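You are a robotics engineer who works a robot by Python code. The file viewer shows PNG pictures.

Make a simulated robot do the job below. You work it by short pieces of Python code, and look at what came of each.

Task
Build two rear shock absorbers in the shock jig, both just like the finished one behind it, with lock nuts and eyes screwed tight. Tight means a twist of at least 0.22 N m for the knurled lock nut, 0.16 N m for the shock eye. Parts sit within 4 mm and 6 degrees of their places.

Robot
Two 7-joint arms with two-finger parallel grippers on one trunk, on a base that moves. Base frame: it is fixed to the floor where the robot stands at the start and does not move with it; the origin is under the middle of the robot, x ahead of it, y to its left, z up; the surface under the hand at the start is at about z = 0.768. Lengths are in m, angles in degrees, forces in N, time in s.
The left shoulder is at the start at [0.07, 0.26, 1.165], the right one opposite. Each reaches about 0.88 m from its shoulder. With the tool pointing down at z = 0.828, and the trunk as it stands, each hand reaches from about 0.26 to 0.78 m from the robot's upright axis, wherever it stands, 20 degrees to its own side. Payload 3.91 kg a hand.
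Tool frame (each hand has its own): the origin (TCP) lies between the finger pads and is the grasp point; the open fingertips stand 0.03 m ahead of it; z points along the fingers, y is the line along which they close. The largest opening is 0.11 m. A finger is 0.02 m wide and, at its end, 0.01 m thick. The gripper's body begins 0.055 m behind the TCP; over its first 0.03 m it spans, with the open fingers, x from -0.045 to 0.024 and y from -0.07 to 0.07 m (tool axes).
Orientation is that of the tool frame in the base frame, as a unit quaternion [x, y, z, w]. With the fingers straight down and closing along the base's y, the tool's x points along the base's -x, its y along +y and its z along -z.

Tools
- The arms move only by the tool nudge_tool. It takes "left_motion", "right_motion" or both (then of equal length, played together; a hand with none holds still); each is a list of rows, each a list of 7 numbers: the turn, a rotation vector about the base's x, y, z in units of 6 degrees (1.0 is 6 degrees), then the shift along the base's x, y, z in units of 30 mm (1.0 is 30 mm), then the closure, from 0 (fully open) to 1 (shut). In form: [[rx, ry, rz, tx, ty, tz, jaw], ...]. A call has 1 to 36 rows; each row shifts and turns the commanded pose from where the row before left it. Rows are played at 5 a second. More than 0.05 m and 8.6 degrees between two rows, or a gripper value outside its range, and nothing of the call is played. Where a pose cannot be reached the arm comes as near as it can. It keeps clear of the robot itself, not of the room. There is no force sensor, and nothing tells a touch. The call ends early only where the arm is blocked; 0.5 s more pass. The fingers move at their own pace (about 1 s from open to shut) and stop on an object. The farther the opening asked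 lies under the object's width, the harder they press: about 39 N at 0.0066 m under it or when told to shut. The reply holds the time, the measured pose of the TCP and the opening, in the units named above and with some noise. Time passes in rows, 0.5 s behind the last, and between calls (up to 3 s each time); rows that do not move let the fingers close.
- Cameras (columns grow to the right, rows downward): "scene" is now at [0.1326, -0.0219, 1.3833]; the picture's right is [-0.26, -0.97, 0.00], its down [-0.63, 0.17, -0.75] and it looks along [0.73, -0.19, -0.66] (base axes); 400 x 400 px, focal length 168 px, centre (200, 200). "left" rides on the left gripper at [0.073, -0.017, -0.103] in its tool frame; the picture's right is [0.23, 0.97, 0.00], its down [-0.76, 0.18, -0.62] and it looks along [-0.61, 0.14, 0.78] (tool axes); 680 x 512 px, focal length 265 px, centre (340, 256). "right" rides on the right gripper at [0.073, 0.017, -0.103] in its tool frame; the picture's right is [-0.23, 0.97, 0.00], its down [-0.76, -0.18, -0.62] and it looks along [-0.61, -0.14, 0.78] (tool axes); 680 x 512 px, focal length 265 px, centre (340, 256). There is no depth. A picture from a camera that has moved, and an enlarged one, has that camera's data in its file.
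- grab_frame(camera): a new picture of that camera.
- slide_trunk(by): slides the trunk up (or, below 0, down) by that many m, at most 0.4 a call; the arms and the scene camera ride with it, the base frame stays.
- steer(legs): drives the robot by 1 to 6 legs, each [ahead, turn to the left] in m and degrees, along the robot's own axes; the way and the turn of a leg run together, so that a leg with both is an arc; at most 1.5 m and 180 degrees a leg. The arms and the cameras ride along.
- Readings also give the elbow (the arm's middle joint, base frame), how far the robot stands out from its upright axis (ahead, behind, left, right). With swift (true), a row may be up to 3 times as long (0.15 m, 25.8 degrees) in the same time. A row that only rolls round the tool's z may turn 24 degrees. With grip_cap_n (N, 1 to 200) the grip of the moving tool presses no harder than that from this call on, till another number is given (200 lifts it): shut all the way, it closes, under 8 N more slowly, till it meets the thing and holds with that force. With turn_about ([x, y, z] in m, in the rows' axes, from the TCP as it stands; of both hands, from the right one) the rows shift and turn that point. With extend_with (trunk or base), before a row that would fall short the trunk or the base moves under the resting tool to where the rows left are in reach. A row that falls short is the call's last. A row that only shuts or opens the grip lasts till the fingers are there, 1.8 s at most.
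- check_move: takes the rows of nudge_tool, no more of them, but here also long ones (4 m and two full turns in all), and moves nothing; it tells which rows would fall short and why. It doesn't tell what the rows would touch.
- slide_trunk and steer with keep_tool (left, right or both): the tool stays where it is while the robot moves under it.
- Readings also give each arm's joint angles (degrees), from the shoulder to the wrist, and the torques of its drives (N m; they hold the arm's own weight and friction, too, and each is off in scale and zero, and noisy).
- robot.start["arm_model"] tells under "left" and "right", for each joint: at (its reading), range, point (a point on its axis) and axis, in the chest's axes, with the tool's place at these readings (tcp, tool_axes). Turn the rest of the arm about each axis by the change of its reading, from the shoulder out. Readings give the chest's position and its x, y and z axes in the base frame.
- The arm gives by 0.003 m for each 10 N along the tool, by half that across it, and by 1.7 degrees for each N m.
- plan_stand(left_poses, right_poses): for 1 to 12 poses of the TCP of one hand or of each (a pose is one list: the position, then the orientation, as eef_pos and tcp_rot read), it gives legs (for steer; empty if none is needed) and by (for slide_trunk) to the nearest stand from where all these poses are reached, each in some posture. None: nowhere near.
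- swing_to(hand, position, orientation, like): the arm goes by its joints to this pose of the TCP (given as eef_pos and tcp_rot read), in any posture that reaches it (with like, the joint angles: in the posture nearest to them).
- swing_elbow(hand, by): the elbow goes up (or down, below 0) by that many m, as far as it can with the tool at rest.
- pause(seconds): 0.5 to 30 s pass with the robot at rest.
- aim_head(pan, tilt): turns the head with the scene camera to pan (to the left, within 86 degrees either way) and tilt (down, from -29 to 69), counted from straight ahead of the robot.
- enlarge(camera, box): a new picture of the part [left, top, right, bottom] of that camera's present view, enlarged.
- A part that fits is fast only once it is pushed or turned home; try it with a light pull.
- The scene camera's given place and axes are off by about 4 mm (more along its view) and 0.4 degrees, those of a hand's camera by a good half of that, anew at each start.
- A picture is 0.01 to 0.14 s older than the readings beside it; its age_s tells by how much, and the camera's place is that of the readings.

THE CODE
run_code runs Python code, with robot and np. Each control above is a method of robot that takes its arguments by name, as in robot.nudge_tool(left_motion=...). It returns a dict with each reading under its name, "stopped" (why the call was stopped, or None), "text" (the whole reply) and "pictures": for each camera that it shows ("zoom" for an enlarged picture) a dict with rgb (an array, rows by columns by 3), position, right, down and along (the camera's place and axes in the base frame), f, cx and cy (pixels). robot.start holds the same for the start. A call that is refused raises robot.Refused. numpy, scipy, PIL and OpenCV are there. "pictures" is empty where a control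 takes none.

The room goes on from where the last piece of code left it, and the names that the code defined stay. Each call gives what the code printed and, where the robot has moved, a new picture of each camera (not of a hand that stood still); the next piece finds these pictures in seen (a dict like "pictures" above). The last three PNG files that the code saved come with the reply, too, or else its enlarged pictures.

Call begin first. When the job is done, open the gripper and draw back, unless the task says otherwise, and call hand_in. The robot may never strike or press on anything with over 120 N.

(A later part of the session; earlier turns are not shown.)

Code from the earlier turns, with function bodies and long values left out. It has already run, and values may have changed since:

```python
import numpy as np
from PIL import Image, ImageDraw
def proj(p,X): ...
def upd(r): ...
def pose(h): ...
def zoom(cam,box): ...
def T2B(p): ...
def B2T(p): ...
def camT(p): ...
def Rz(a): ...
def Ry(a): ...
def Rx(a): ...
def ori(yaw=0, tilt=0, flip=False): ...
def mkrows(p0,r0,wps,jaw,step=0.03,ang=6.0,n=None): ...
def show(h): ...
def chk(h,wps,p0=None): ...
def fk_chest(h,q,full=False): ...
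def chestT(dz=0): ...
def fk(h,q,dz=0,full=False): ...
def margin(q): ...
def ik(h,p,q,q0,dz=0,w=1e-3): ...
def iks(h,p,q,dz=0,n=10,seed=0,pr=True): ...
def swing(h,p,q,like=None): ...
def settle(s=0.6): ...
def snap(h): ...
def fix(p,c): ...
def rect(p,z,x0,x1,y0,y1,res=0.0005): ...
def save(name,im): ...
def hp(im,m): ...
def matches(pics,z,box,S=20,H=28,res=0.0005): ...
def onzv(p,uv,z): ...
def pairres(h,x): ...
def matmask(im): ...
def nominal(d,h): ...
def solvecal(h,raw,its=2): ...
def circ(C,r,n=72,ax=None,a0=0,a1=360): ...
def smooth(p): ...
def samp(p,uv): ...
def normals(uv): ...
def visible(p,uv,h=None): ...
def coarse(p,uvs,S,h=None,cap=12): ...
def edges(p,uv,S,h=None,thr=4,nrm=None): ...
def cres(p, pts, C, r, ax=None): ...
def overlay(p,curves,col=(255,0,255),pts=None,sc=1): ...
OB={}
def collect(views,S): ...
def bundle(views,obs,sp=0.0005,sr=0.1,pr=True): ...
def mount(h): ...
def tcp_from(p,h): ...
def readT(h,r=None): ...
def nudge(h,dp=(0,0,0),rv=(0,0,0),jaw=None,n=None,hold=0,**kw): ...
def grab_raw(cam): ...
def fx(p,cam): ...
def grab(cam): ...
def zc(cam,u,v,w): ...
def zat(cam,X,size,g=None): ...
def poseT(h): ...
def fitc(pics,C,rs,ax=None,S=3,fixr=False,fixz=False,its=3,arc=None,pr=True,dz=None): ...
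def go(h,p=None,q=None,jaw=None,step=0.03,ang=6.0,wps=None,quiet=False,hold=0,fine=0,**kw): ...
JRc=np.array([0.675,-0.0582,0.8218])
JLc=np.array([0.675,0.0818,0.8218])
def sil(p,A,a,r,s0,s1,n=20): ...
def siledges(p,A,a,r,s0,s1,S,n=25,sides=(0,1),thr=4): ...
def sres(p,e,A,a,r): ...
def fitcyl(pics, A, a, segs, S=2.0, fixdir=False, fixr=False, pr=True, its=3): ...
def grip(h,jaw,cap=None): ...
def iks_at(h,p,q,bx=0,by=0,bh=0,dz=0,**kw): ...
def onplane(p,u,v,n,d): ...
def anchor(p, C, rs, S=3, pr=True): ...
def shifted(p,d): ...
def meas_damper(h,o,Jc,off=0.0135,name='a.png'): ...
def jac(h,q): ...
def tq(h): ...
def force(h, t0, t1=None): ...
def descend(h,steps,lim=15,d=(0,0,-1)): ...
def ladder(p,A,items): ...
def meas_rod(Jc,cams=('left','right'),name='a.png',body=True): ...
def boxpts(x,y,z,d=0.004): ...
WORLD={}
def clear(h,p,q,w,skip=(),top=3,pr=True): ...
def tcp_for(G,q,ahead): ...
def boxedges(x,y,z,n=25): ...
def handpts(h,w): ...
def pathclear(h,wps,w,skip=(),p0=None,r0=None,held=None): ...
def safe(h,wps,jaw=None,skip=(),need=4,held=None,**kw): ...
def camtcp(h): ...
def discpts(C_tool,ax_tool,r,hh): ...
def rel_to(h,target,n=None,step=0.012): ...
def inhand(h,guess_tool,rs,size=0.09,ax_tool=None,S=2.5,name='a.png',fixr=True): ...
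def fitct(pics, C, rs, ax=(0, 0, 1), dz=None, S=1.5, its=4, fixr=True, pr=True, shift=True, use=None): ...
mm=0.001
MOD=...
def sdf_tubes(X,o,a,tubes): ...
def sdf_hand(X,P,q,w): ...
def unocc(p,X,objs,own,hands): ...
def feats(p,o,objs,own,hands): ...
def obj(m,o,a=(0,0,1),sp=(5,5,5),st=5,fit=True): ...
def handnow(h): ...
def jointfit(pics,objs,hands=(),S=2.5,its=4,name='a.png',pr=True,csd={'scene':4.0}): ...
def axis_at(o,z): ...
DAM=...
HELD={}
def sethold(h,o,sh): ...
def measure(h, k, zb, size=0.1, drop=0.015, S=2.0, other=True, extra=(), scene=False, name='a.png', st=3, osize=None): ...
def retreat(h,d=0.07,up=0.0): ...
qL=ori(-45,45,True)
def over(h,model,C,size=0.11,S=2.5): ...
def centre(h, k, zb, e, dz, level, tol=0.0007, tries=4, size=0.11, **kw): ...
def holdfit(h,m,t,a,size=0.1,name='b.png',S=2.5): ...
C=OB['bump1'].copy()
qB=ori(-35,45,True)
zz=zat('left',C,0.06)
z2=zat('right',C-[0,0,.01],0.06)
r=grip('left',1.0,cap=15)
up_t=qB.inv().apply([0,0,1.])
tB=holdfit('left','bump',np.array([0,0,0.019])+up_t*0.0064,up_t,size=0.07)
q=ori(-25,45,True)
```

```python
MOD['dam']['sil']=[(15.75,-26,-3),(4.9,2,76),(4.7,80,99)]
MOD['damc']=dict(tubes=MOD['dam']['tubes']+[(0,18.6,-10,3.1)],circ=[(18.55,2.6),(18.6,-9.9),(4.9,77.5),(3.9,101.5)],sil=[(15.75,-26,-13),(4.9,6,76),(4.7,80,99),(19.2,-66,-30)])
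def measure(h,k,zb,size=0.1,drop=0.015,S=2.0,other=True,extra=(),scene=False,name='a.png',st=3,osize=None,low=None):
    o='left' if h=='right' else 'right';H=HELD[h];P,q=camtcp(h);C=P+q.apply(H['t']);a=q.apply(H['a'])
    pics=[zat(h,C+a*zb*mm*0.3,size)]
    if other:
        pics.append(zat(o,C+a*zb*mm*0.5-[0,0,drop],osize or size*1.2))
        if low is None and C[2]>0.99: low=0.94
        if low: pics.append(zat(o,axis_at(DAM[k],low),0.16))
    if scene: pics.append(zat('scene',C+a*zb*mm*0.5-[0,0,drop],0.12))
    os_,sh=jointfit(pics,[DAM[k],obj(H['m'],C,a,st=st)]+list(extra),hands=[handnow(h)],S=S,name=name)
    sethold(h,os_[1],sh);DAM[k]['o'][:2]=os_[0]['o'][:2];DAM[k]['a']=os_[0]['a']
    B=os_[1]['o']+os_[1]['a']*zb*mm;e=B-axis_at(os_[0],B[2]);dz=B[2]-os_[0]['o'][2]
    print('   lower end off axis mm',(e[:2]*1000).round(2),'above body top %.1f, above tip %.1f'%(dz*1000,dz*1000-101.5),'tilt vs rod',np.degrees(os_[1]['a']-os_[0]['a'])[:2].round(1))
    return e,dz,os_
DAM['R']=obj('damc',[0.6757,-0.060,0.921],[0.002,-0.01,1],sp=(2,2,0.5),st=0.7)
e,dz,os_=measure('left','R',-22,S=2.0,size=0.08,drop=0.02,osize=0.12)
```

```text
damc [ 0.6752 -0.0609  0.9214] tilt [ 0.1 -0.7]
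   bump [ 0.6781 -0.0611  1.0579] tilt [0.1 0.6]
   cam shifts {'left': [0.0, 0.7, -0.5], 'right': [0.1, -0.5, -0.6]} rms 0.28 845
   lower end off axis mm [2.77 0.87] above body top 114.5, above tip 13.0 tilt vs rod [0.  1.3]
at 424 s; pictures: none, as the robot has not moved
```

```python
def save(name,im):
    im=Image.fromarray(np.ascontiguousarray(im))
    if im.width>1500: im=im.resize((1500,int(im.height*1500/im.width)),Image.LANCZOS)
    im.save(name)
nudge('left',[0,0,0],[0.7,0,0],n=1)
e,dz,ok=centre('left','R',-22,e,dz,0.1015+0.004,tol=0.0005,size=0.08,drop=0.02,osize=0.12,S=1.5)
```

```text
damc [ 0.6754 -0.0603  0.9216] tilt [ 0.  -0.9]
   bump [ 0.6748 -0.0619  1.0497] tilt [-0.2  0.1]
   cam shifts {'left': [-0.2, -0.4, -1.3], 'right': [0.2, 0.3, -0.5]} rms 0.3 776
   lower end off axis mm [-0.6  -0.06] above body top 106.1, above tip 4.6 tilt vs rod [-0.2  1. ]
   damc [ 0.6752 -0.0608  0.9214] tilt [ 0.  -0.8]
   bump [ 0.6756 -0.0624  1.0484] tilt [ 0.1 -0.2]
   cam shifts {'left': [-0.0, 0.3, -0.7], 'right': [0.1, -0.2, -0.7]} rms 0.29 805
   lower end off axis mm [ 0.29 -0.08] above body top 105.0, above tip 3.5 tilt vs rod [0.1 0.5]
at 428 s; pictures: scene, left, a.png
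```

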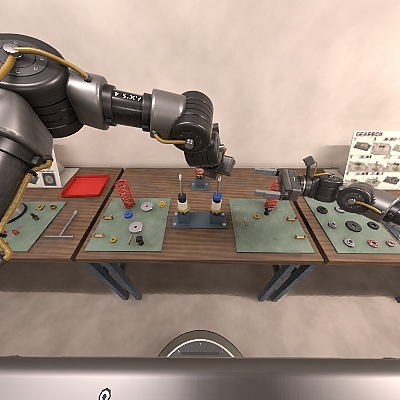

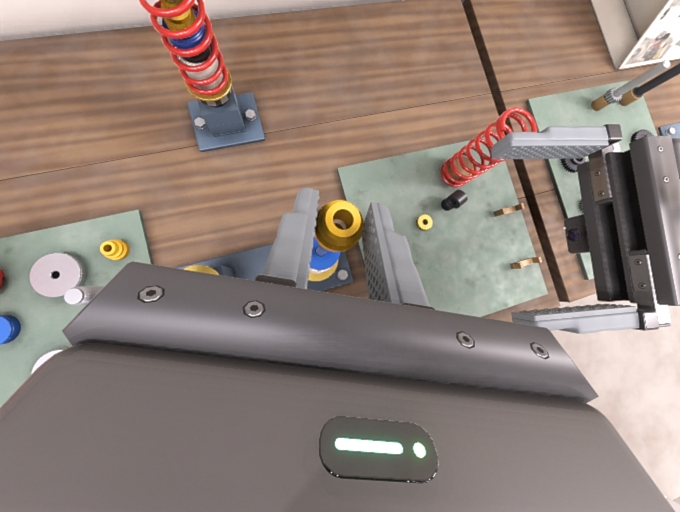

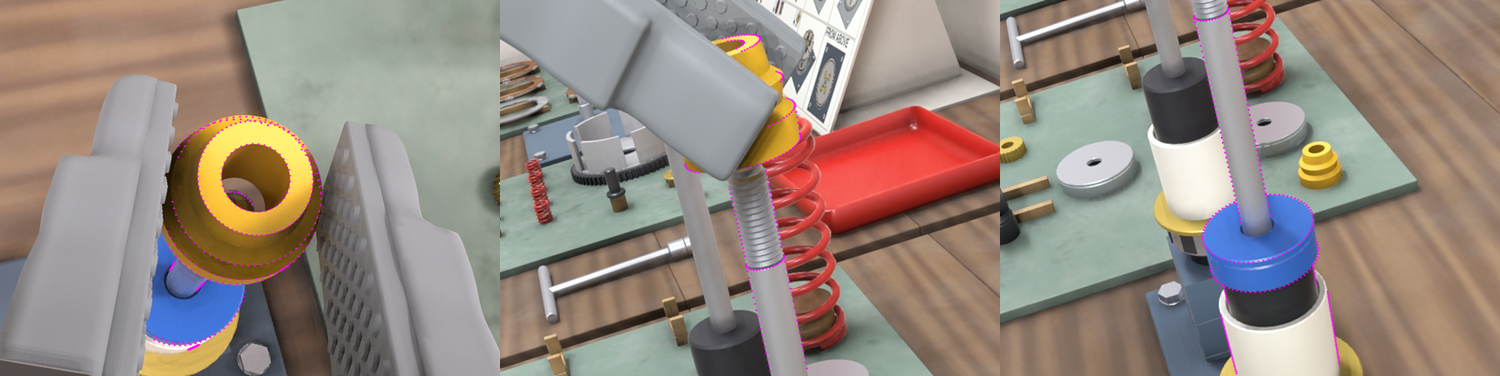

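```python
t0=tq('left');nudge('left',[-0.0002,0.0002,-0.012],n=5);print(force('left',t0)[:3])
e,dz,os_=measure('left','R',-22,S=1.5,size=0.08,drop=0.02,osize=0.12,name='b.png')
assert dz<0.097 and np.linalg.norm(e[:2])<0.001
D=-(dz-0.0065)
for i in range(4):
    nudge('left',[0,0.0006,D/4],n=5);F=force('left',t0)[:3];print(F,poseT('left')[0])
    assert abs(F[2])<8
e,dz,os_=measure('left','R',-22,S=1.5,size=0.08,drop=0.005,osize=0.12)
```

```text
[ 0.2257 -0.9284 -1.0803]
   damc [ 0.6754 -0.0604  0.9213] tilt [ 0.1 -0.8]
   bump [ 0.6761 -0.0617  1.0362] tilt [ 0.1 -0.2]
   cam shifts {'left': [-0.2, -0.1, -0.4], 'right': [0.2, -0.0, -0.7]} rms 0.27 800
   lower end off axis mm [0.59 0.06] above body top 92.8, above tip -8.7 tilt vs rod [0.  0.6]
[-1.0569 -0.6225 -0.476 ] [ 0.6646 -0.0564  1.0233]
[-0.4403 -1.6514 -1.0697] [ 0.6644 -0.0552  1.0014]
[-4.0933 -0.6851 -0.1172] [ 0.6642 -0.0552  0.9804]
[-1.8045 -1.8726 -1.2359] [ 0.6646 -0.0537  0.9569]
   damc [ 0.6755 -0.0594  0.9214] tilt [ 0.3 -1.2]
   bump [ 0.6763 -0.059   0.9497] tilt [ 0.1 -0.4]
   cam shifts {'left': [0.0, -0.0, -0.7], 'right': [-0.0, -0.2, -0.6]} rms 0.25 481
   lower end off axis mm [0.72 0.6 ] above body top 6.3, above tip -95.2 tilt vs rod [-0.3  0.8]
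at 435 s; pictures: scene, left, b.png, a.png
```

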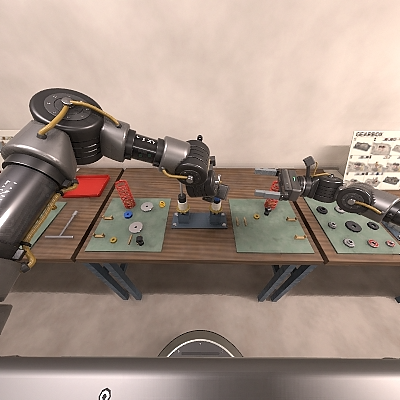

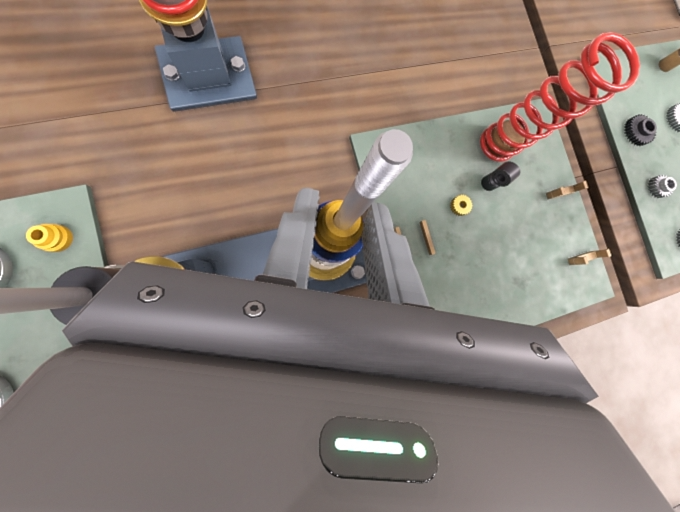

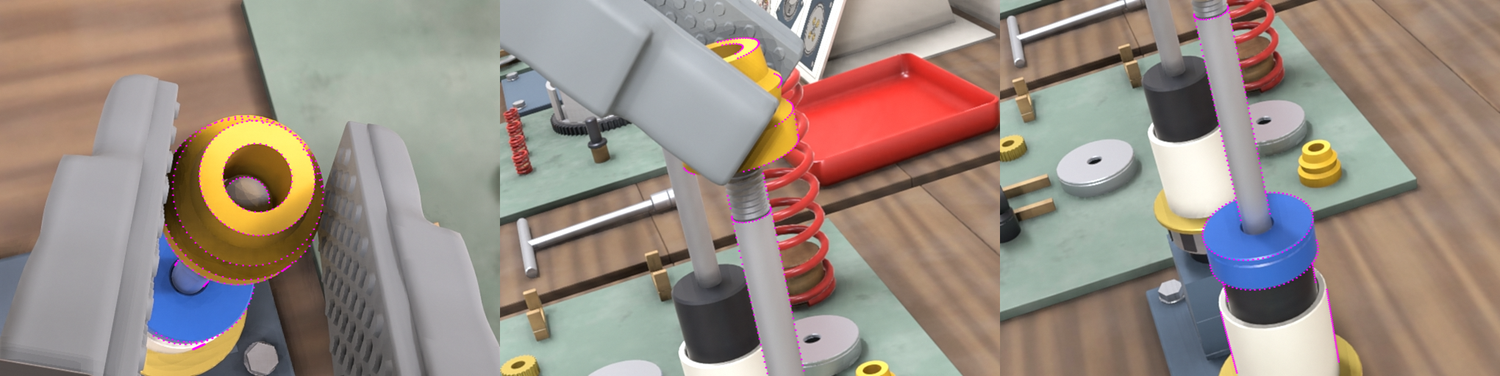

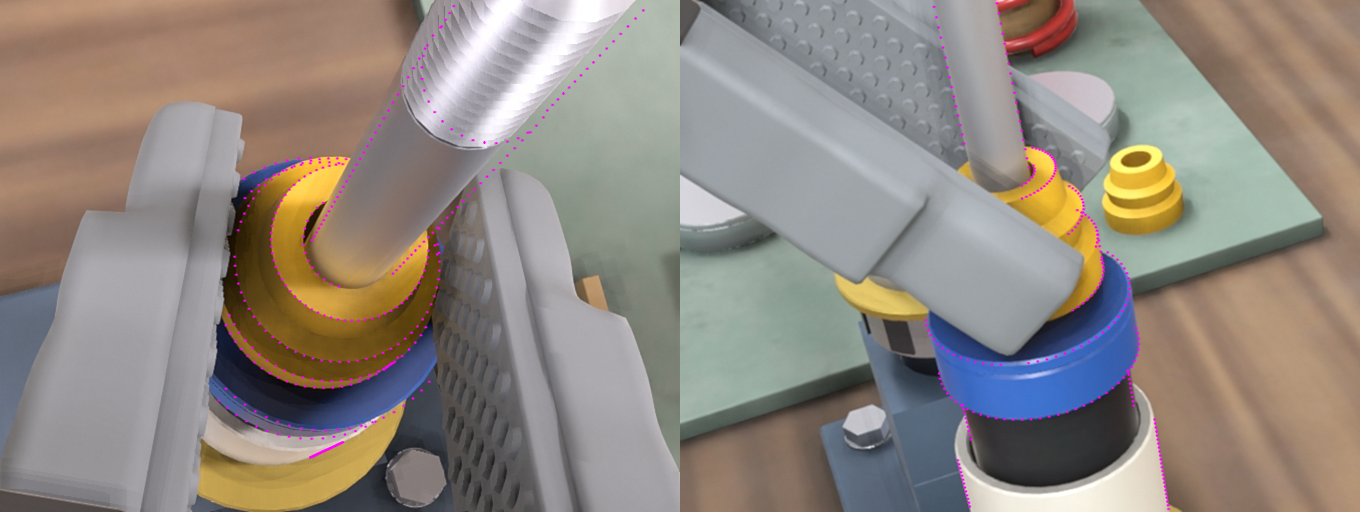

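```python
nudge('left',[0,0,-0.002],n=1);grip('left',0.55);retreat('left');WORLD['damR'].append((.675,-.058,.014,.947))
C=OB['bl2'].copy();qB=ori(-15,45,True)
safe('left',[([0.56,0.02,1.03],ori(-25,45,True)),([0.58,0.32,1.0],qB),(tcp_for(C+[0,0,0.05],qB,0.019),qB)],jaw=0.53);settle()
os_,sh=jointfit([zat('right',[0.675,-0.058,0.935],0.13)],[DAM['R'],obj('bump',[0.675,-0.06,0.9465],sp=(1,1,3))],hands=[handnow('right')],name='b.png')
zz=zat('left',C,0.08);X,_=fitc([zz],C,[0.00525,0.0186],fixz=True)
save('a.png',overlay(zz,[circ(X,.0186)]))
pathclear('left',[(tcp_for([X[0],X[1],0.783],qB,0.019),qB)],0.052,skip=['bl2'])
safe('right',[([0.57,-0.16,1.03],ori(62,88,True))],quiet=True)
```

```text
width 0.049
  clear [(16.8, 'fing', 'sprL'), (34.9, 'fing', 'bl2'), (41.7, 'fing', 'cradles')]
  err mm [ 2.7 -1.2  1.6] deg [-0.11  0.37 -0.08]
left p [0.6861 0.3479 0.8439] z [ 0.678 -0.185 -0.711] y [-0.26  -0.966  0.004] w 0.0522 q [88.7, 55.3, -116.7, 102.5, -20.5, -25.6, -72.2] t 442.5
   damc [ 0.6751 -0.0587  0.9209] tilt [ 0.1 -1.6]
   bump [ 0.6754 -0.0604  0.9467] tilt [ 0.  -0.8]
   cam shifts {'right': [-0.2, 0.1, 0.2]} rms 0.27 373
fit [0.6965 0.3469 0.7789] [10.48 37.34] n 144 med 0.23
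  clear [(9.7, 'fing', 'cradles'), (15.5, 'fing', 'sprL'), (18.6, 'fing', 'seat1')]
  clear [(88.6, 'body', 'sprR'), (91.2, 'wrist', 'sprR'), (104.8, 'fing', 'damR')]
at 444 s; pictures: scene, right, left, b.png, a.png
```

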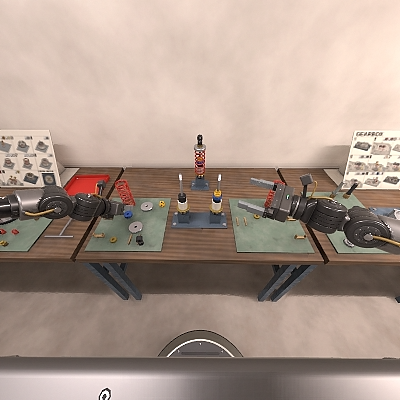

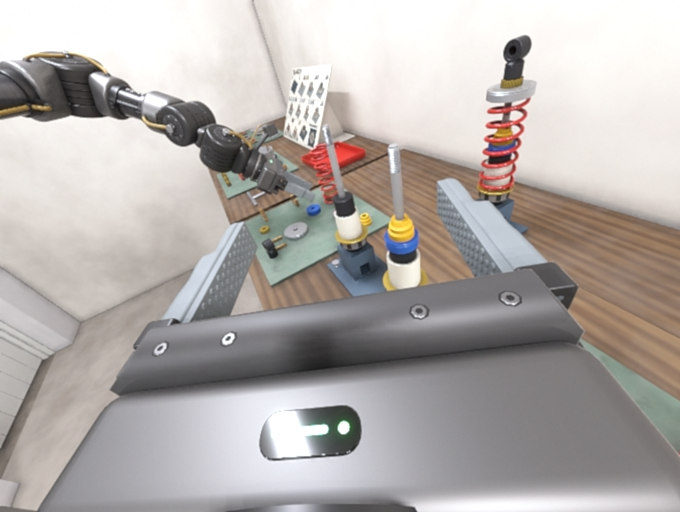

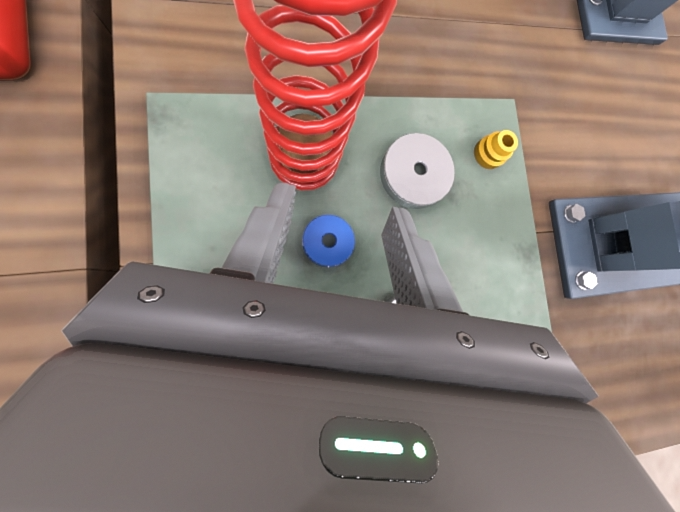

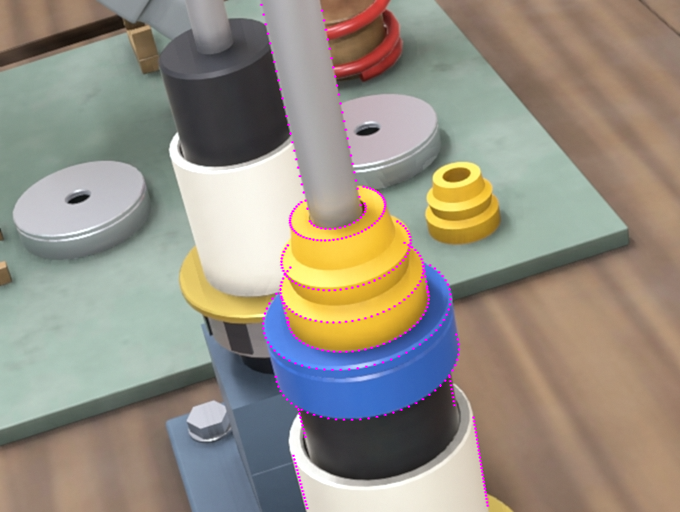

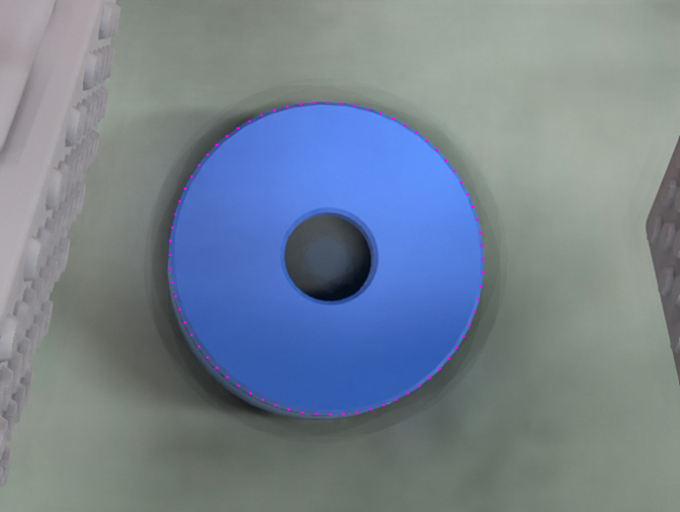

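```python
rel_to('left',tcp_for([X[0],X[1],0.783],qB,0.019));show('left')
r=grip('left',1.0,cap=20)
assert 0.034<r['left_grip_width']<0.04
nudge('left',[-0.01,0,0.05],n=4);del WORLD['bl2'];settle()
up_t=qB.inv().apply([0,0,1.]);tB=holdfit('left','bl',np.array([0,0,0.019])-up_t*0.003,up_t,size=0.08)
safe('left',[([0.62,0.30,0.95],qB),([0.60,0.20,1.08],qL),(axis_at(DAM['L'],1.048)-qL.apply(tB),qL)],held=discpts(tB-up_t*.0065,up_t,.019,.013));settle()
e,dz,os_=measure('left','L',-2.3,S=2.5,size=0.08,drop=0.025,osize=0.14)
e,dz,ok=centre('left','L',-2.3,e,dz,0.1015+0.004,tol=0.0005,size=0.08,drop=0.025,osize=0.14,S=1.5)
```

```text
STOPPED: stopped in row 4 (left hand): the arm was blocked; the commanded pose is now the measured one
left p [0.6814 0.3471 0.7969] z [ 0.678 -0.182 -0.712] y [-0.257 -0.966  0.001] w 0.0522 q [82.0, 53.7, -117.3, 98.8, -13.3, -26.3, -76.2] t 445.7
  width 0.0367
   bl [0.6856 0.3439 0.8315] tilt [-0.3  0.2]
   cam shifts {'left': [-0.2, 0.1, 0.0]} rms 0.26 156
   in hand mm [-0.49  0.23 23.15]
  clear [(14.0, 'held', 'damL'), (17.6, 'fing', 'damL'), (34.3, 'fing', 'sprL')]
  err mm [-0.2 -0.5 -0.4] deg [-0.24 -0.1  -0.11]
left p [0.6637 0.0897 1.0643] z [ 0.5   -0.504 -0.704] y [-0.708 -0.706  0.002] w 0.0367 q [111.0, 32.3, -103.7, 109.1, -43.7, -8.7, -57.0] t 452.6
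   dam [0.6749 0.0796 0.921 ] tilt [0.6 0.4]
   bl [0.6745 0.078  1.0473] tilt [0.2 0.5]
   cam shifts {'left': [-0.8, -0.3, 0.7], 'right': [0.9, 0.4, -0.9]} rms 0.29 592
   lower end off axis mm [-1.77 -2.53] above body top 124.0, above tip 22.5 tilt vs rod [-0.4  0.1]
   dam [0.6747 0.0793 0.9213] tilt [0.4 0.1]
   bl [0.676  0.082  1.0292] tilt [-0.3  0.6]
   cam shifts {'left': [-0.7, -0.5, -0.2], 'right': [0.8, 0.5, -0.8]} rms 0.26 573
   lower end off axis mm [0.48 2.58] above body top 105.5, above tip 4.0 tilt vs rod [-0.7  0.5]
   dam [0.6745 0.0792 0.921 ] tilt [ 0.4 -0.1]
   bl [0.6749 0.0783 1.0289] tilt [ 0.  -1.3]
   cam shifts {'left': [-0.6, -0.6, 1.1], 'right': [0.6, 0.6, -1.2]} rms 0.29 567
   lower end off axis mm [-0.35 -0.72] above body top 105.6, above tip 4.1 tilt vs rod [-0.4 -1.3]
   dam [0.675  0.0791 0.9211] tilt [ 0.4 -0. ]
   bl [0.6759 0.0791 1.029 ] tilt [ 0.  -1.2]
   cam shifts {'left': [-0.9, -0.1, 0.5], 'right': [0.9, 0.2, -1.0]} rms 0.28 580
   lower end off axis mm [0.18 0.04] above body top 105.5, above tip 4.0 tilt vs rod [-0.4 -1.1]
at 459 s; pictures: scene, left, b.png, a.png
```

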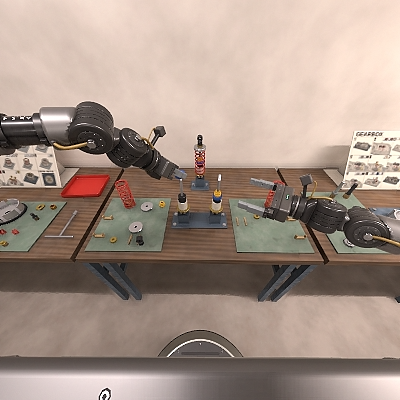

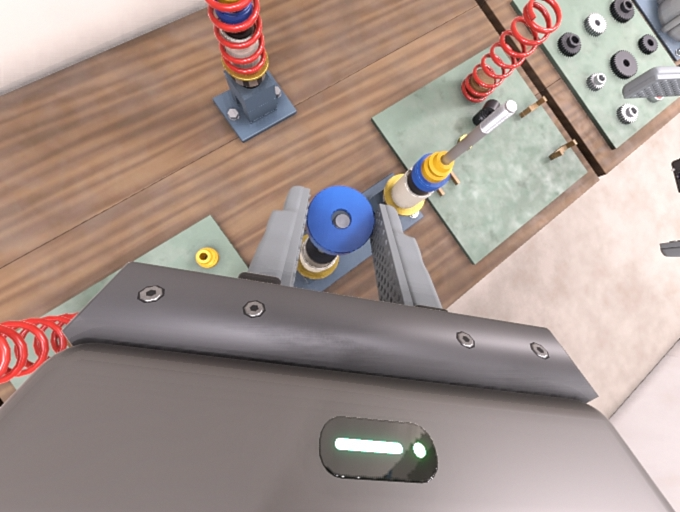

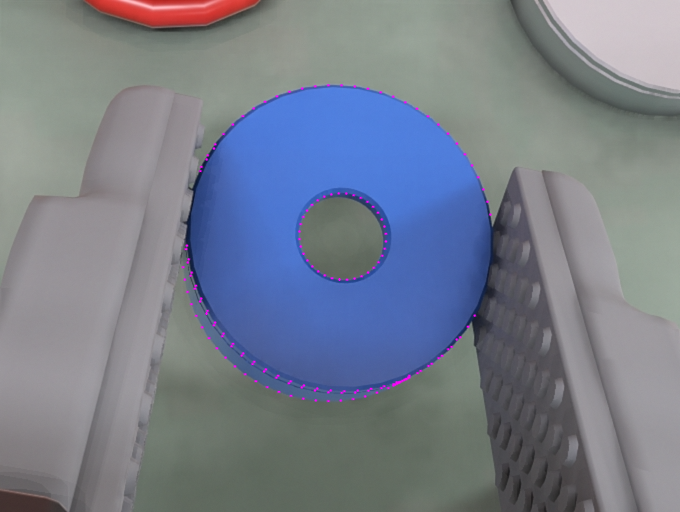

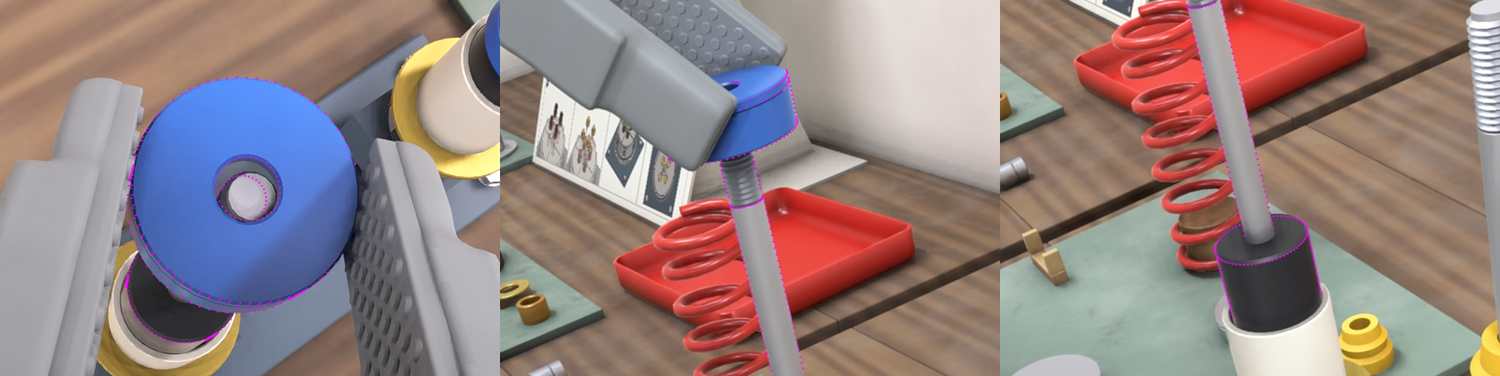

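```python
DAM['L']=obj('dam',[0.6748,0.0798,0.921],[0.0,-0.012,1],sp=(2,2,0.5),st=0.7)
e,dz,os_=measure('left','L',-2.3,S=2.0,size=0.06,drop=0.025,osize=0.14)
e,dz,os_=measure('left','L',-2.3,S=1.0,size=0.06,drop=0.025,osize=0.14)
zz=zat('left',axis_at(DAM['L'],1.025),0.035);save('b.png',zz['rgb'])
```

```text
dam [0.6748 0.0789 0.9215] tilt [ 0.1 -0.7]
   bl [0.6757 0.0791 1.0282] tilt [-0.6  0.9]
   cam shifts {'left': [-1.0, -0.5, -0.3], 'right': [1.0, 0.6, -1.2]} rms 0.29 576
   lower end off axis mm [0.74 1.43] above body top 104.4, above tip 2.9 tilt vs rod [-0.7  1.6]
   dam [0.6749 0.0789 0.9215] tilt [ 0.1 -0.7]
   bl [0.6758 0.0791 1.0283] tilt [0.1 1.3]
   cam shifts {'left': [-1.0, -0.5, -0.3], 'right': [1.0, 0.5, -1.2]} rms 0.3 575
   lower end off axis mm [0.76 1.5 ] above body top 104.6, above tip 3.1 tilt vs rod [0.1 2. ]
at 459 s; pictures: a.png, b.png
```

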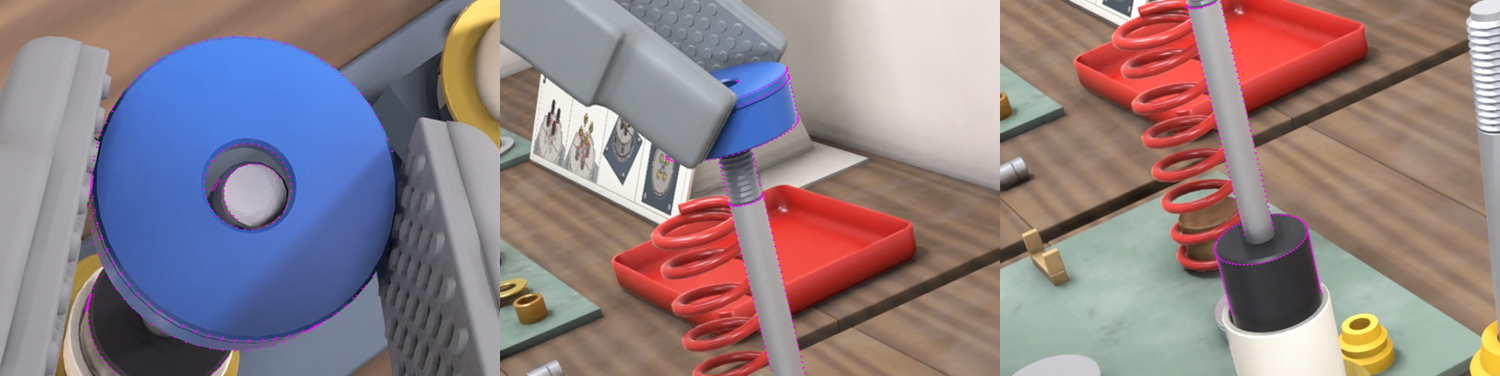

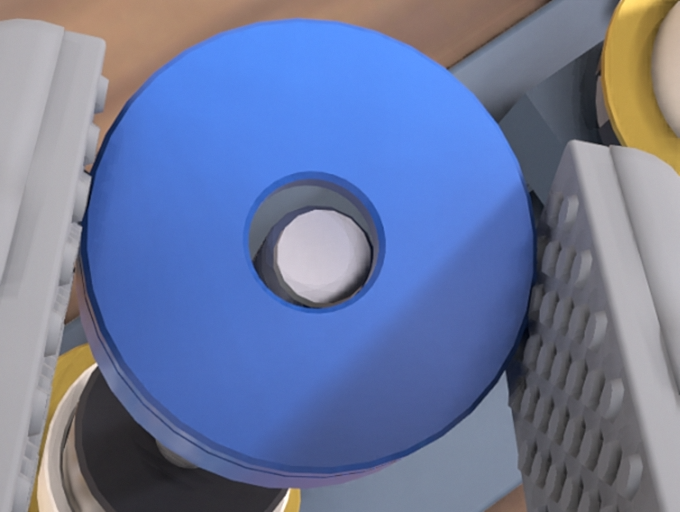

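```python
def tipinit(p,k,held,hands):
    D=DAM[k];T=axis_at(D,1.0227);X=circ(T,0.0039,n=48);best=None
    if (T-p['position'])@p['along']<0.02: return
    g=np.arange(-3,3.01,0.2)*mm;uv0=proj(p,X);nr=normals(uv0);sc=np.zeros((len(g),len(g)))
    ok=unocc(p,X,[held],-1,hands)
    if ok.mean()<0.35 or not visible(p,uv0).all(): return
    Dl=np.stack(np.meshgrid(g,g,[0.],indexing='ij'),-1).reshape(-1,1,3);uv=proj(p,X[None]+Dl)
    sc=np.sqrt(np.linalg.norm(samp(p,uv+1.5*nr)-samp(p,uv-1.5*nr),axis=-1)).mean(1);i=sc.argmax();T=T+Dl[i,0]
    B=np.r_[(JRc if k=='R' else JLc)[:2],0.812];a=(T-B)/np.linalg.norm(T-B);D['a']=a;D['o']=B+a*(0.921-B[2])/a[2]
    print('   tip seen at',T,'moved',(Dl[i,0,:2]*1000).round(1),'score %.1f'%sc[i])
def measure(h,k,zb,size=0.1,drop=0.015,S=2.0,other=True,extra=(),scene=False,name='a.png',st=3,osize=None,low=None,tip=True):
    o='left' if h=='right' else 'right';H=HELD[h];P,q=camtcp(h);C=P+q.apply(H['t']);a=q.apply(H['a'])
    pics=[zat(h,C+a*zb*mm*0.3,size)];hands=[handnow(h)]
    if tip: tipinit(pics[0],k,obj(H['m'],C,a),hands)
    if other:
        pics.append(zat(o,C+a*zb*mm*0.5-[0,0,drop],osize or size*1.2))
        if low is None and C[2]>0.99: low=0.94
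        if low: pics.append(zat(o,axis_at(DAM[k],low),0.16))
    if scene: pics.append(zat('scene',C+a*zb*mm*0.5-[0,0,drop],0.12))
    os_,sh=jointfit(pics,[DAM[k],obj(H['m'],C,a,st=st)]+list(extra),hands=hands,S=S,name=name)
    sethold(h,os_[1],sh);DAM[k]['o'][:2]=os_[0]['o'][:2];DAM[k]['a']=os_[0]['a']
    B=os_[1]['o']+os_[1]['a']*zb*mm;e=B-axis_at(os_[0],B[2]);dz=B[2]-os_[0]['o'][2]
    print('   lower end off axis mm',(e[:2]*1000).round(2),'above body top %.1f, above tip %.1f'%(dz*1000,dz*1000-101.5),'tilt vs rod',np.degrees(os_[1]['a']-os_[0]['a'])[:2].round(1))
    return e,dz,os_
e,dz,ok=centre('left','L',-2.3,e,dz,0.1015+0.004,tol=0.0005,size=0.06,drop=0.025,osize=0.14,S=1.5)
```

```text
tip seen at [0.674  0.0788 1.0227] moved [-1.   1.2] score 8.4
   dam [0.674  0.0794 0.9213] tilt [ 0.1 -0.7]
   bl [0.6751 0.0781 1.0296] tilt [-0.4  0.6]
   cam shifts {'left': [0.1, -0.6, 0.3], 'right': [0.0, 0.8, -1.3]} rms 0.27 556
   lower end off axis mm [ 0.89 -0.02] above body top 106.0, above tip 4.5 tilt vs rod [-0.6  1.3]
   tip seen at [0.676  0.0781 1.0227] moved [1.8 0. ] score 11.1
   dam [0.675  0.079  0.9213] tilt [ 0.  -0.9]
   bl [0.6742 0.0781 1.0294] tilt [-0.4  0.5]
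   cam shifts {'left': [-1.1, -0.6, 0.5], 'right': [1.2, 0.8, -1.5]} rms 0.31 570
   lower end off axis mm [-0.88  0.76] above body top 105.8, above tip 4.3 tilt vs rod [-0.4  1.4]
   tip seen at [0.6751 0.0777 1.0227] moved [0.  0.4] score 8.4
   dam [0.6744 0.0788 0.9215] tilt [ 0.1 -0.9]
   bl [0.6749 0.0766 1.0287] tilt [0.  1.2]
   cam shifts {'left': [-0.5, -0.6, -0.4], 'right': [0.7, 0.8, -1.3]} rms 0.29 571
   lower end off axis mm [ 0.33 -0.67] above body top 104.9, above tip 3.4 tilt vs rod [-0.1  2. ]
   tip seen at [0.6762 0.0777 1.0227] moved [1.6 0.4] score 10.1
   dam [0.675  0.0789 0.9214] tilt [ 0.  -0.8]
   bl [0.6751 0.0774 1.0289] tilt [-0.6  0.8]
   cam shifts {'left': [-1.0, -0.3, 0.1], 'right': [1.2, 0.4, -1.3]} rms 0.29 581
   lower end off axis mm [0.09 0.06] above body top 105.3, above tip 3.8 tilt vs rod [-0.7  1.7]
at 467 s; pictures: scene, a.png
```

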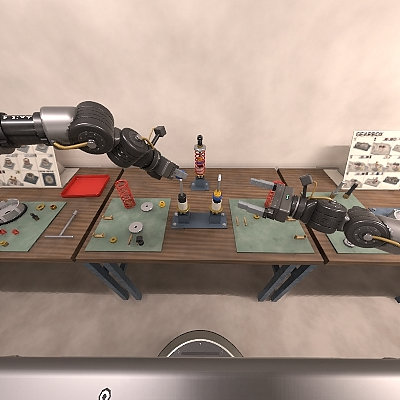

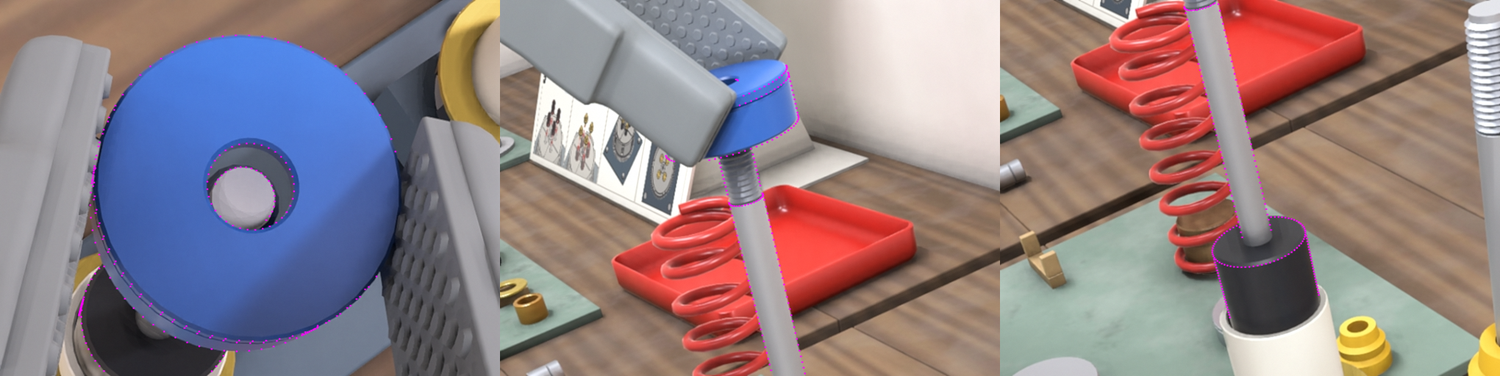

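```python
t0=tq('left');nudge('left',[0,0,-0.011],n=5);print(force('left',t0)[:3])
e,dz,os_=measure('left','L',-2.3,S=1.5,size=0.08,drop=0.025,osize=0.14,name='b.png')
assert dz<0.098 and np.linalg.norm(e[:2])<0.001
D=-(dz-0.016)
for i in range(3):
    nudge('left',[0,0.001,D/3],n=5);F=force('left',t0)[:3];print(F,poseT('left')[0])
    assert abs(F[2])<8
e,dz,os_=measure('left','L',-2.3,S=1.5,size=0.08,drop=0.01,osize=0.12,tip=False)
assert np.abs(os_[1]['a'][:2]).max()<0.05
nudge('left',[-e[0]*.5,-e[1]*.5,-(dz-0.009)],n=2)
descend('left',[0.004,0.003,0.003],lim=7)
e,dz,os_=measure('left','L',-2.3,S=1.5,size=0.08,drop=0.01,osize=0.12,tip=False)
```

```text
[ 0.3058 -0.3004 -0.4775]
   tip seen at [0.6753 0.0768 1.0227] moved [ 0.2 -0.6] score 8.6
   dam [0.6746 0.0786 0.9214] tilt [ 0.1 -0.8]
   bl [0.6744 0.0775 1.0181] tilt [ 0. -1.]
   cam shifts {'left': [-0.4, 0.2, -0.1], 'right': [0.6, -0.1, -1.1]} rms 0.3 583
   lower end off axis mm [-0.3   0.24] above body top 94.4, above tip -7.1 tilt vs rod [-0.  -0.2]
[-2.7066  1.9039  0.2776] [0.6638 0.0909 1.0083]
[-3.7905  1.7336  0.6227] [0.6638 0.0914 0.9823]
[-4.4866  3.2451  1.499 ] [0.6656 0.093  0.9562]
   dam [0.6756 0.0814 0.921 ] tilt [ 0.  -0.3]
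   bl [0.6758 0.0817 0.9404] tilt [ 0.4 -0.1]
   cam shifts {'left': [-0.9, -0.0, 1.0], 'right': [0.8, -0.5, -0.9]} rms 0.31 423
   lower end off axis mm [0.19 0.42] above body top 17.2, above tip -84.3 tilt vs rod [0.4 0.2]
 cmd 4.0 moved [-0.4  0.1 -4.4] z 0.9449 F [0. 0. 0.] w 0.0367
 cmd 7.0 moved [ 0.8 -0.5 -6.8] z 0.9425 F [ 0.4 -1.  -0.8] w 0.0367
 cmd 10.0 moved [ 0.1 -1.3 -8.9] z 0.9404 F [-0.9  0.1 -3.3] w 0.0367
   dam [0.6758 0.0823 0.9213] tilt [-0.   0.1]
   bl [0.6757 0.0823 0.924 ] tilt [0.1 0.1]
   cam shifts {'left': [-1.0, 0.6, -0.4], 'right': [0.9, -0.8, -0.7]} rms 0.27 326
   lower end off axis mm [-0.14 -0.05] above body top 0.4, above tip -101.1 tilt vs rod [ 0.1 -0. ]
at 475 s; pictures: scene, left, b.png, a.png
```

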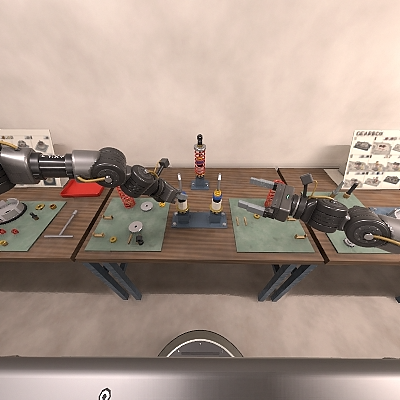

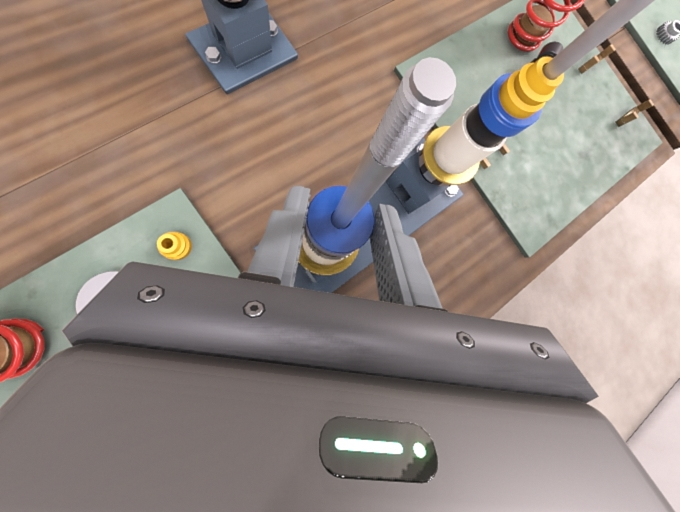

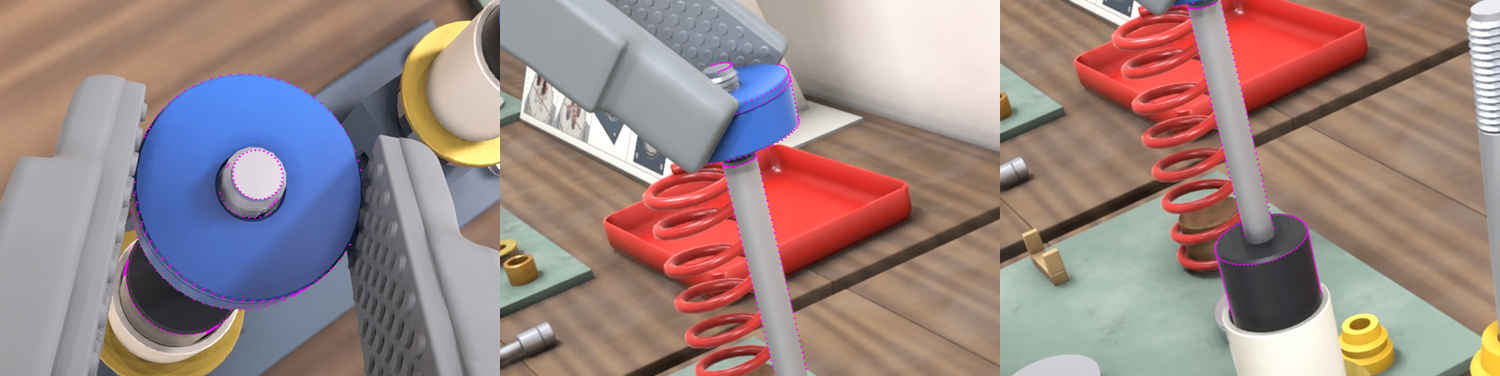

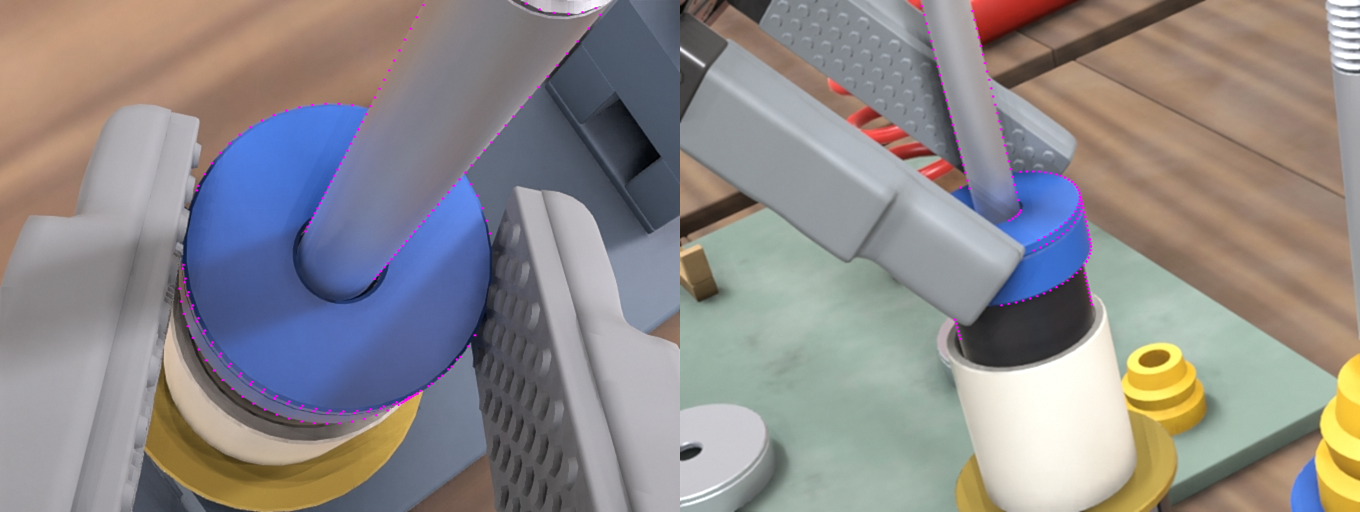

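```python
nudge('left',[0,0,0.001],n=1);grip('left',0.5);retreat('left');WORLD['damL'].append((.675,.082,.019,.925))
DAM['L']=obj('damc',[0.6755,0.0815,0.921],[0.0,0.0,1],sp=(2,2,0.5),st=0.7)
C=OB['bump2'].copy();qB=ori(-20,45,True)
safe('left',[([0.63,0.22,0.98],ori(-30,45,True)),([0.70,0.22,0.90],qB),(tcp_for(C+[0,0,0.04],qB,0.019),qB)],jaw=0.635);settle()
zz=zat('left',C,0.07);X,_=fitc([zz],C,[0.00535,0.00897],fixz=True)
save('a.png',overlay(zz,[circ(X,.00897)]))
pathclear('left',[(tcp_for([X[0],X[1],0.783],qB,0.019),qB)],0.040,skip=['bump2'])
```

```text
width 0.0546
  clear [(25.0, 'fing', 'bump2'), (41.2, 'fing', 'seat2'), (41.4, 'fing', 'damL')]
  err mm [-0.9  0.3 -0.1] deg [ 0.21  0.27 -0.12]
left p [0.7506 0.2019 0.8418] z [ 0.661 -0.241 -0.711] y [-0.344 -0.939 -0.002] w 0.0409 q [88.0, 33.2, -115.0, 90.0, -24.7, -26.0, -63.7] t 480.8
fit [0.7637 0.1962 0.7884] [10.78 18.07] n 145 med 0.09
  clear [(6.4, 'fing', 'seat2'), (32.8, 'body', 'seat2'), (35.5, 'body', 'mat')]
at 481 s; pictures: scene, left, a.png
```

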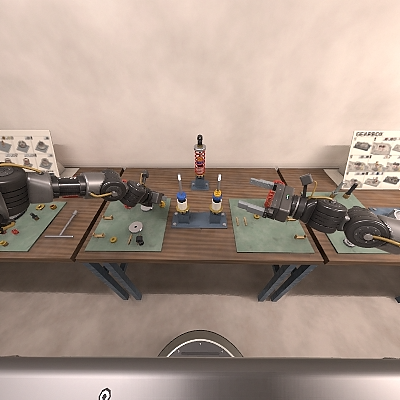

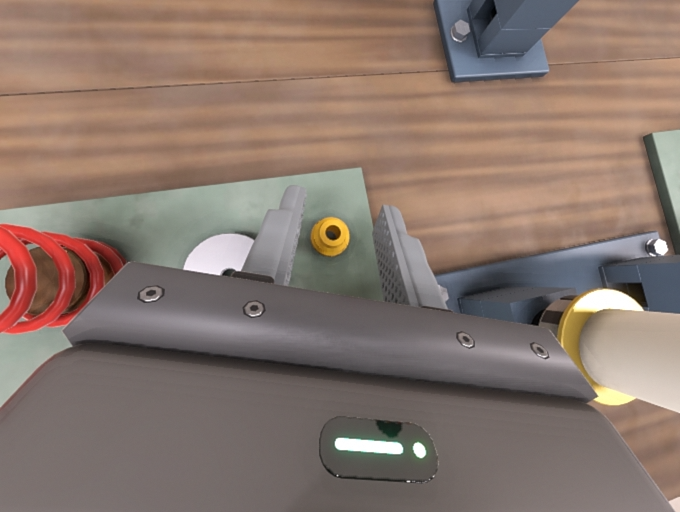

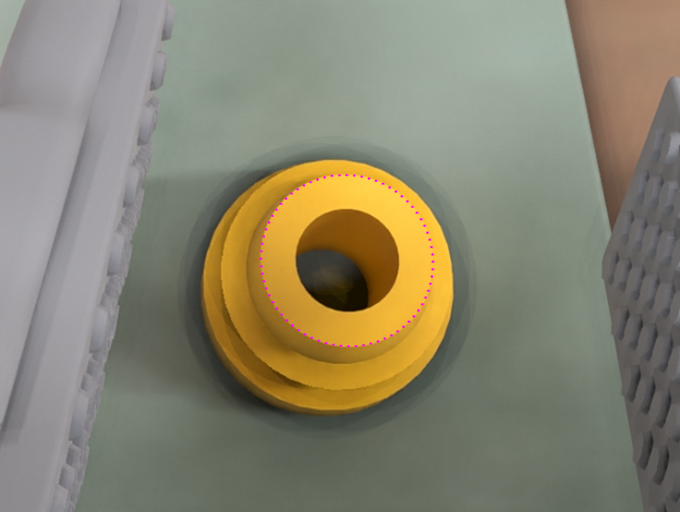

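```python
r=rel_to('left',tcp_for([X[0],X[1],0.7835],qB,0.019),step=0.008);show('left');assert not r['stopped']
r=grip('left',1.0,cap=15)
assert 0.02<r['left_grip_width']<0.032
nudge('left',[0,0,0.05],n=4);del WORLD['bump2'];settle()
up_t=qB.inv().apply([0,0,1.]);tB=holdfit('left','bump',np.array([0,0,0.019])+up_t*0.006,up_t,size=0.07)
safe('left',[([0.70,0.22,0.95],qB),([0.65,0.20,1.08],qL),(axis_at(DAM['L'],1.06)-qL.apply(tB),qL)],held=discpts(tB-up_t*.011,up_t,.014,.022));settle()
e,dz,os_=measure('left','L',-22,S=2.5,size=0.08,drop=0.02,osize=0.12,tip=False)
e,dz,ok=centre('left','L',-22,e,dz,0.1015+0.004,tol=0.0007,size=0.08,drop=0.02,osize=0.12,S=1.5,tip=False)
```

```text
left p [0.753  0.2014 0.7976] z [ 0.661 -0.241 -0.71 ] y [-0.344 -0.939 -0.002] w 0.0409 q [82.8, 31.5, -116.0, 85.0, -19.2, -25.7, -67.5] t 482.8
  width 0.0268
   bump [0.7648 0.1976 0.84  ] tilt [-0.3  0.5]
   cam shifts {'left': [0.2, -0.1, -0.1]} rms 0.23 248
   in hand mm [ 3.61  0.05 12.62]
  clear [(16.9, 'held', 'damL'), (17.4, 'fing', 'damL'), (50.1, 'body', 'damL')]
  err mm [-0.7  0.1  0.2] deg [0.08 0.04 0.22]
left p [0.6668 0.0897 1.0666] z [ 0.501 -0.497 -0.708] y [-0.704 -0.71  -0.001] w 0.027 q [111.1, 32.0, -103.2, 108.4, -44.5, -8.1, -56.9] t 489.2
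   damc [0.6752 0.0821 0.9213] tilt [0.2 0.6]
   bump [0.6742 0.0813 1.0591] tilt [-0.1  0.7]
   cam shifts {'left': [-0.6, 0.2, -0.1], 'right': [0.7, -0.3, -0.8]} rms 0.28 724
   lower end off axis mm [-1.48 -2.16] above body top 115.8, above tip 14.3 tilt vs rod [-0.3  0.1]
   damc [0.6754 0.0818 0.9215] tilt [0.3 0.7]
   bump [0.6757 0.0841 1.0499] tilt [-0.   0.6]
   cam shifts {'left': [-0.7, 0.6, -1.1], 'right': [0.7, -0.5, -0.5]} rms 0.28 714
   lower end off axis mm [-0.12  0.8 ] above body top 106.4, above tip 4.9 tilt vs rod [-0.3 -0. ]
   damc [0.6747 0.0821 0.9215] tilt [0.4 0.8]
   bump [0.675  0.0837 1.0482] tilt [0.  0.6]
   cam shifts {'left': [0.2, 0.5, -1.1], 'right': [-0.1, -0.6, -0.4]} rms 0.28 692
   lower end off axis mm [-0.38 -0.09] above body top 104.8, above tip 3.3 tilt vs rod [-0.4 -0.2]
at 493 s; pictures: scene, left, b.png, a.png
```

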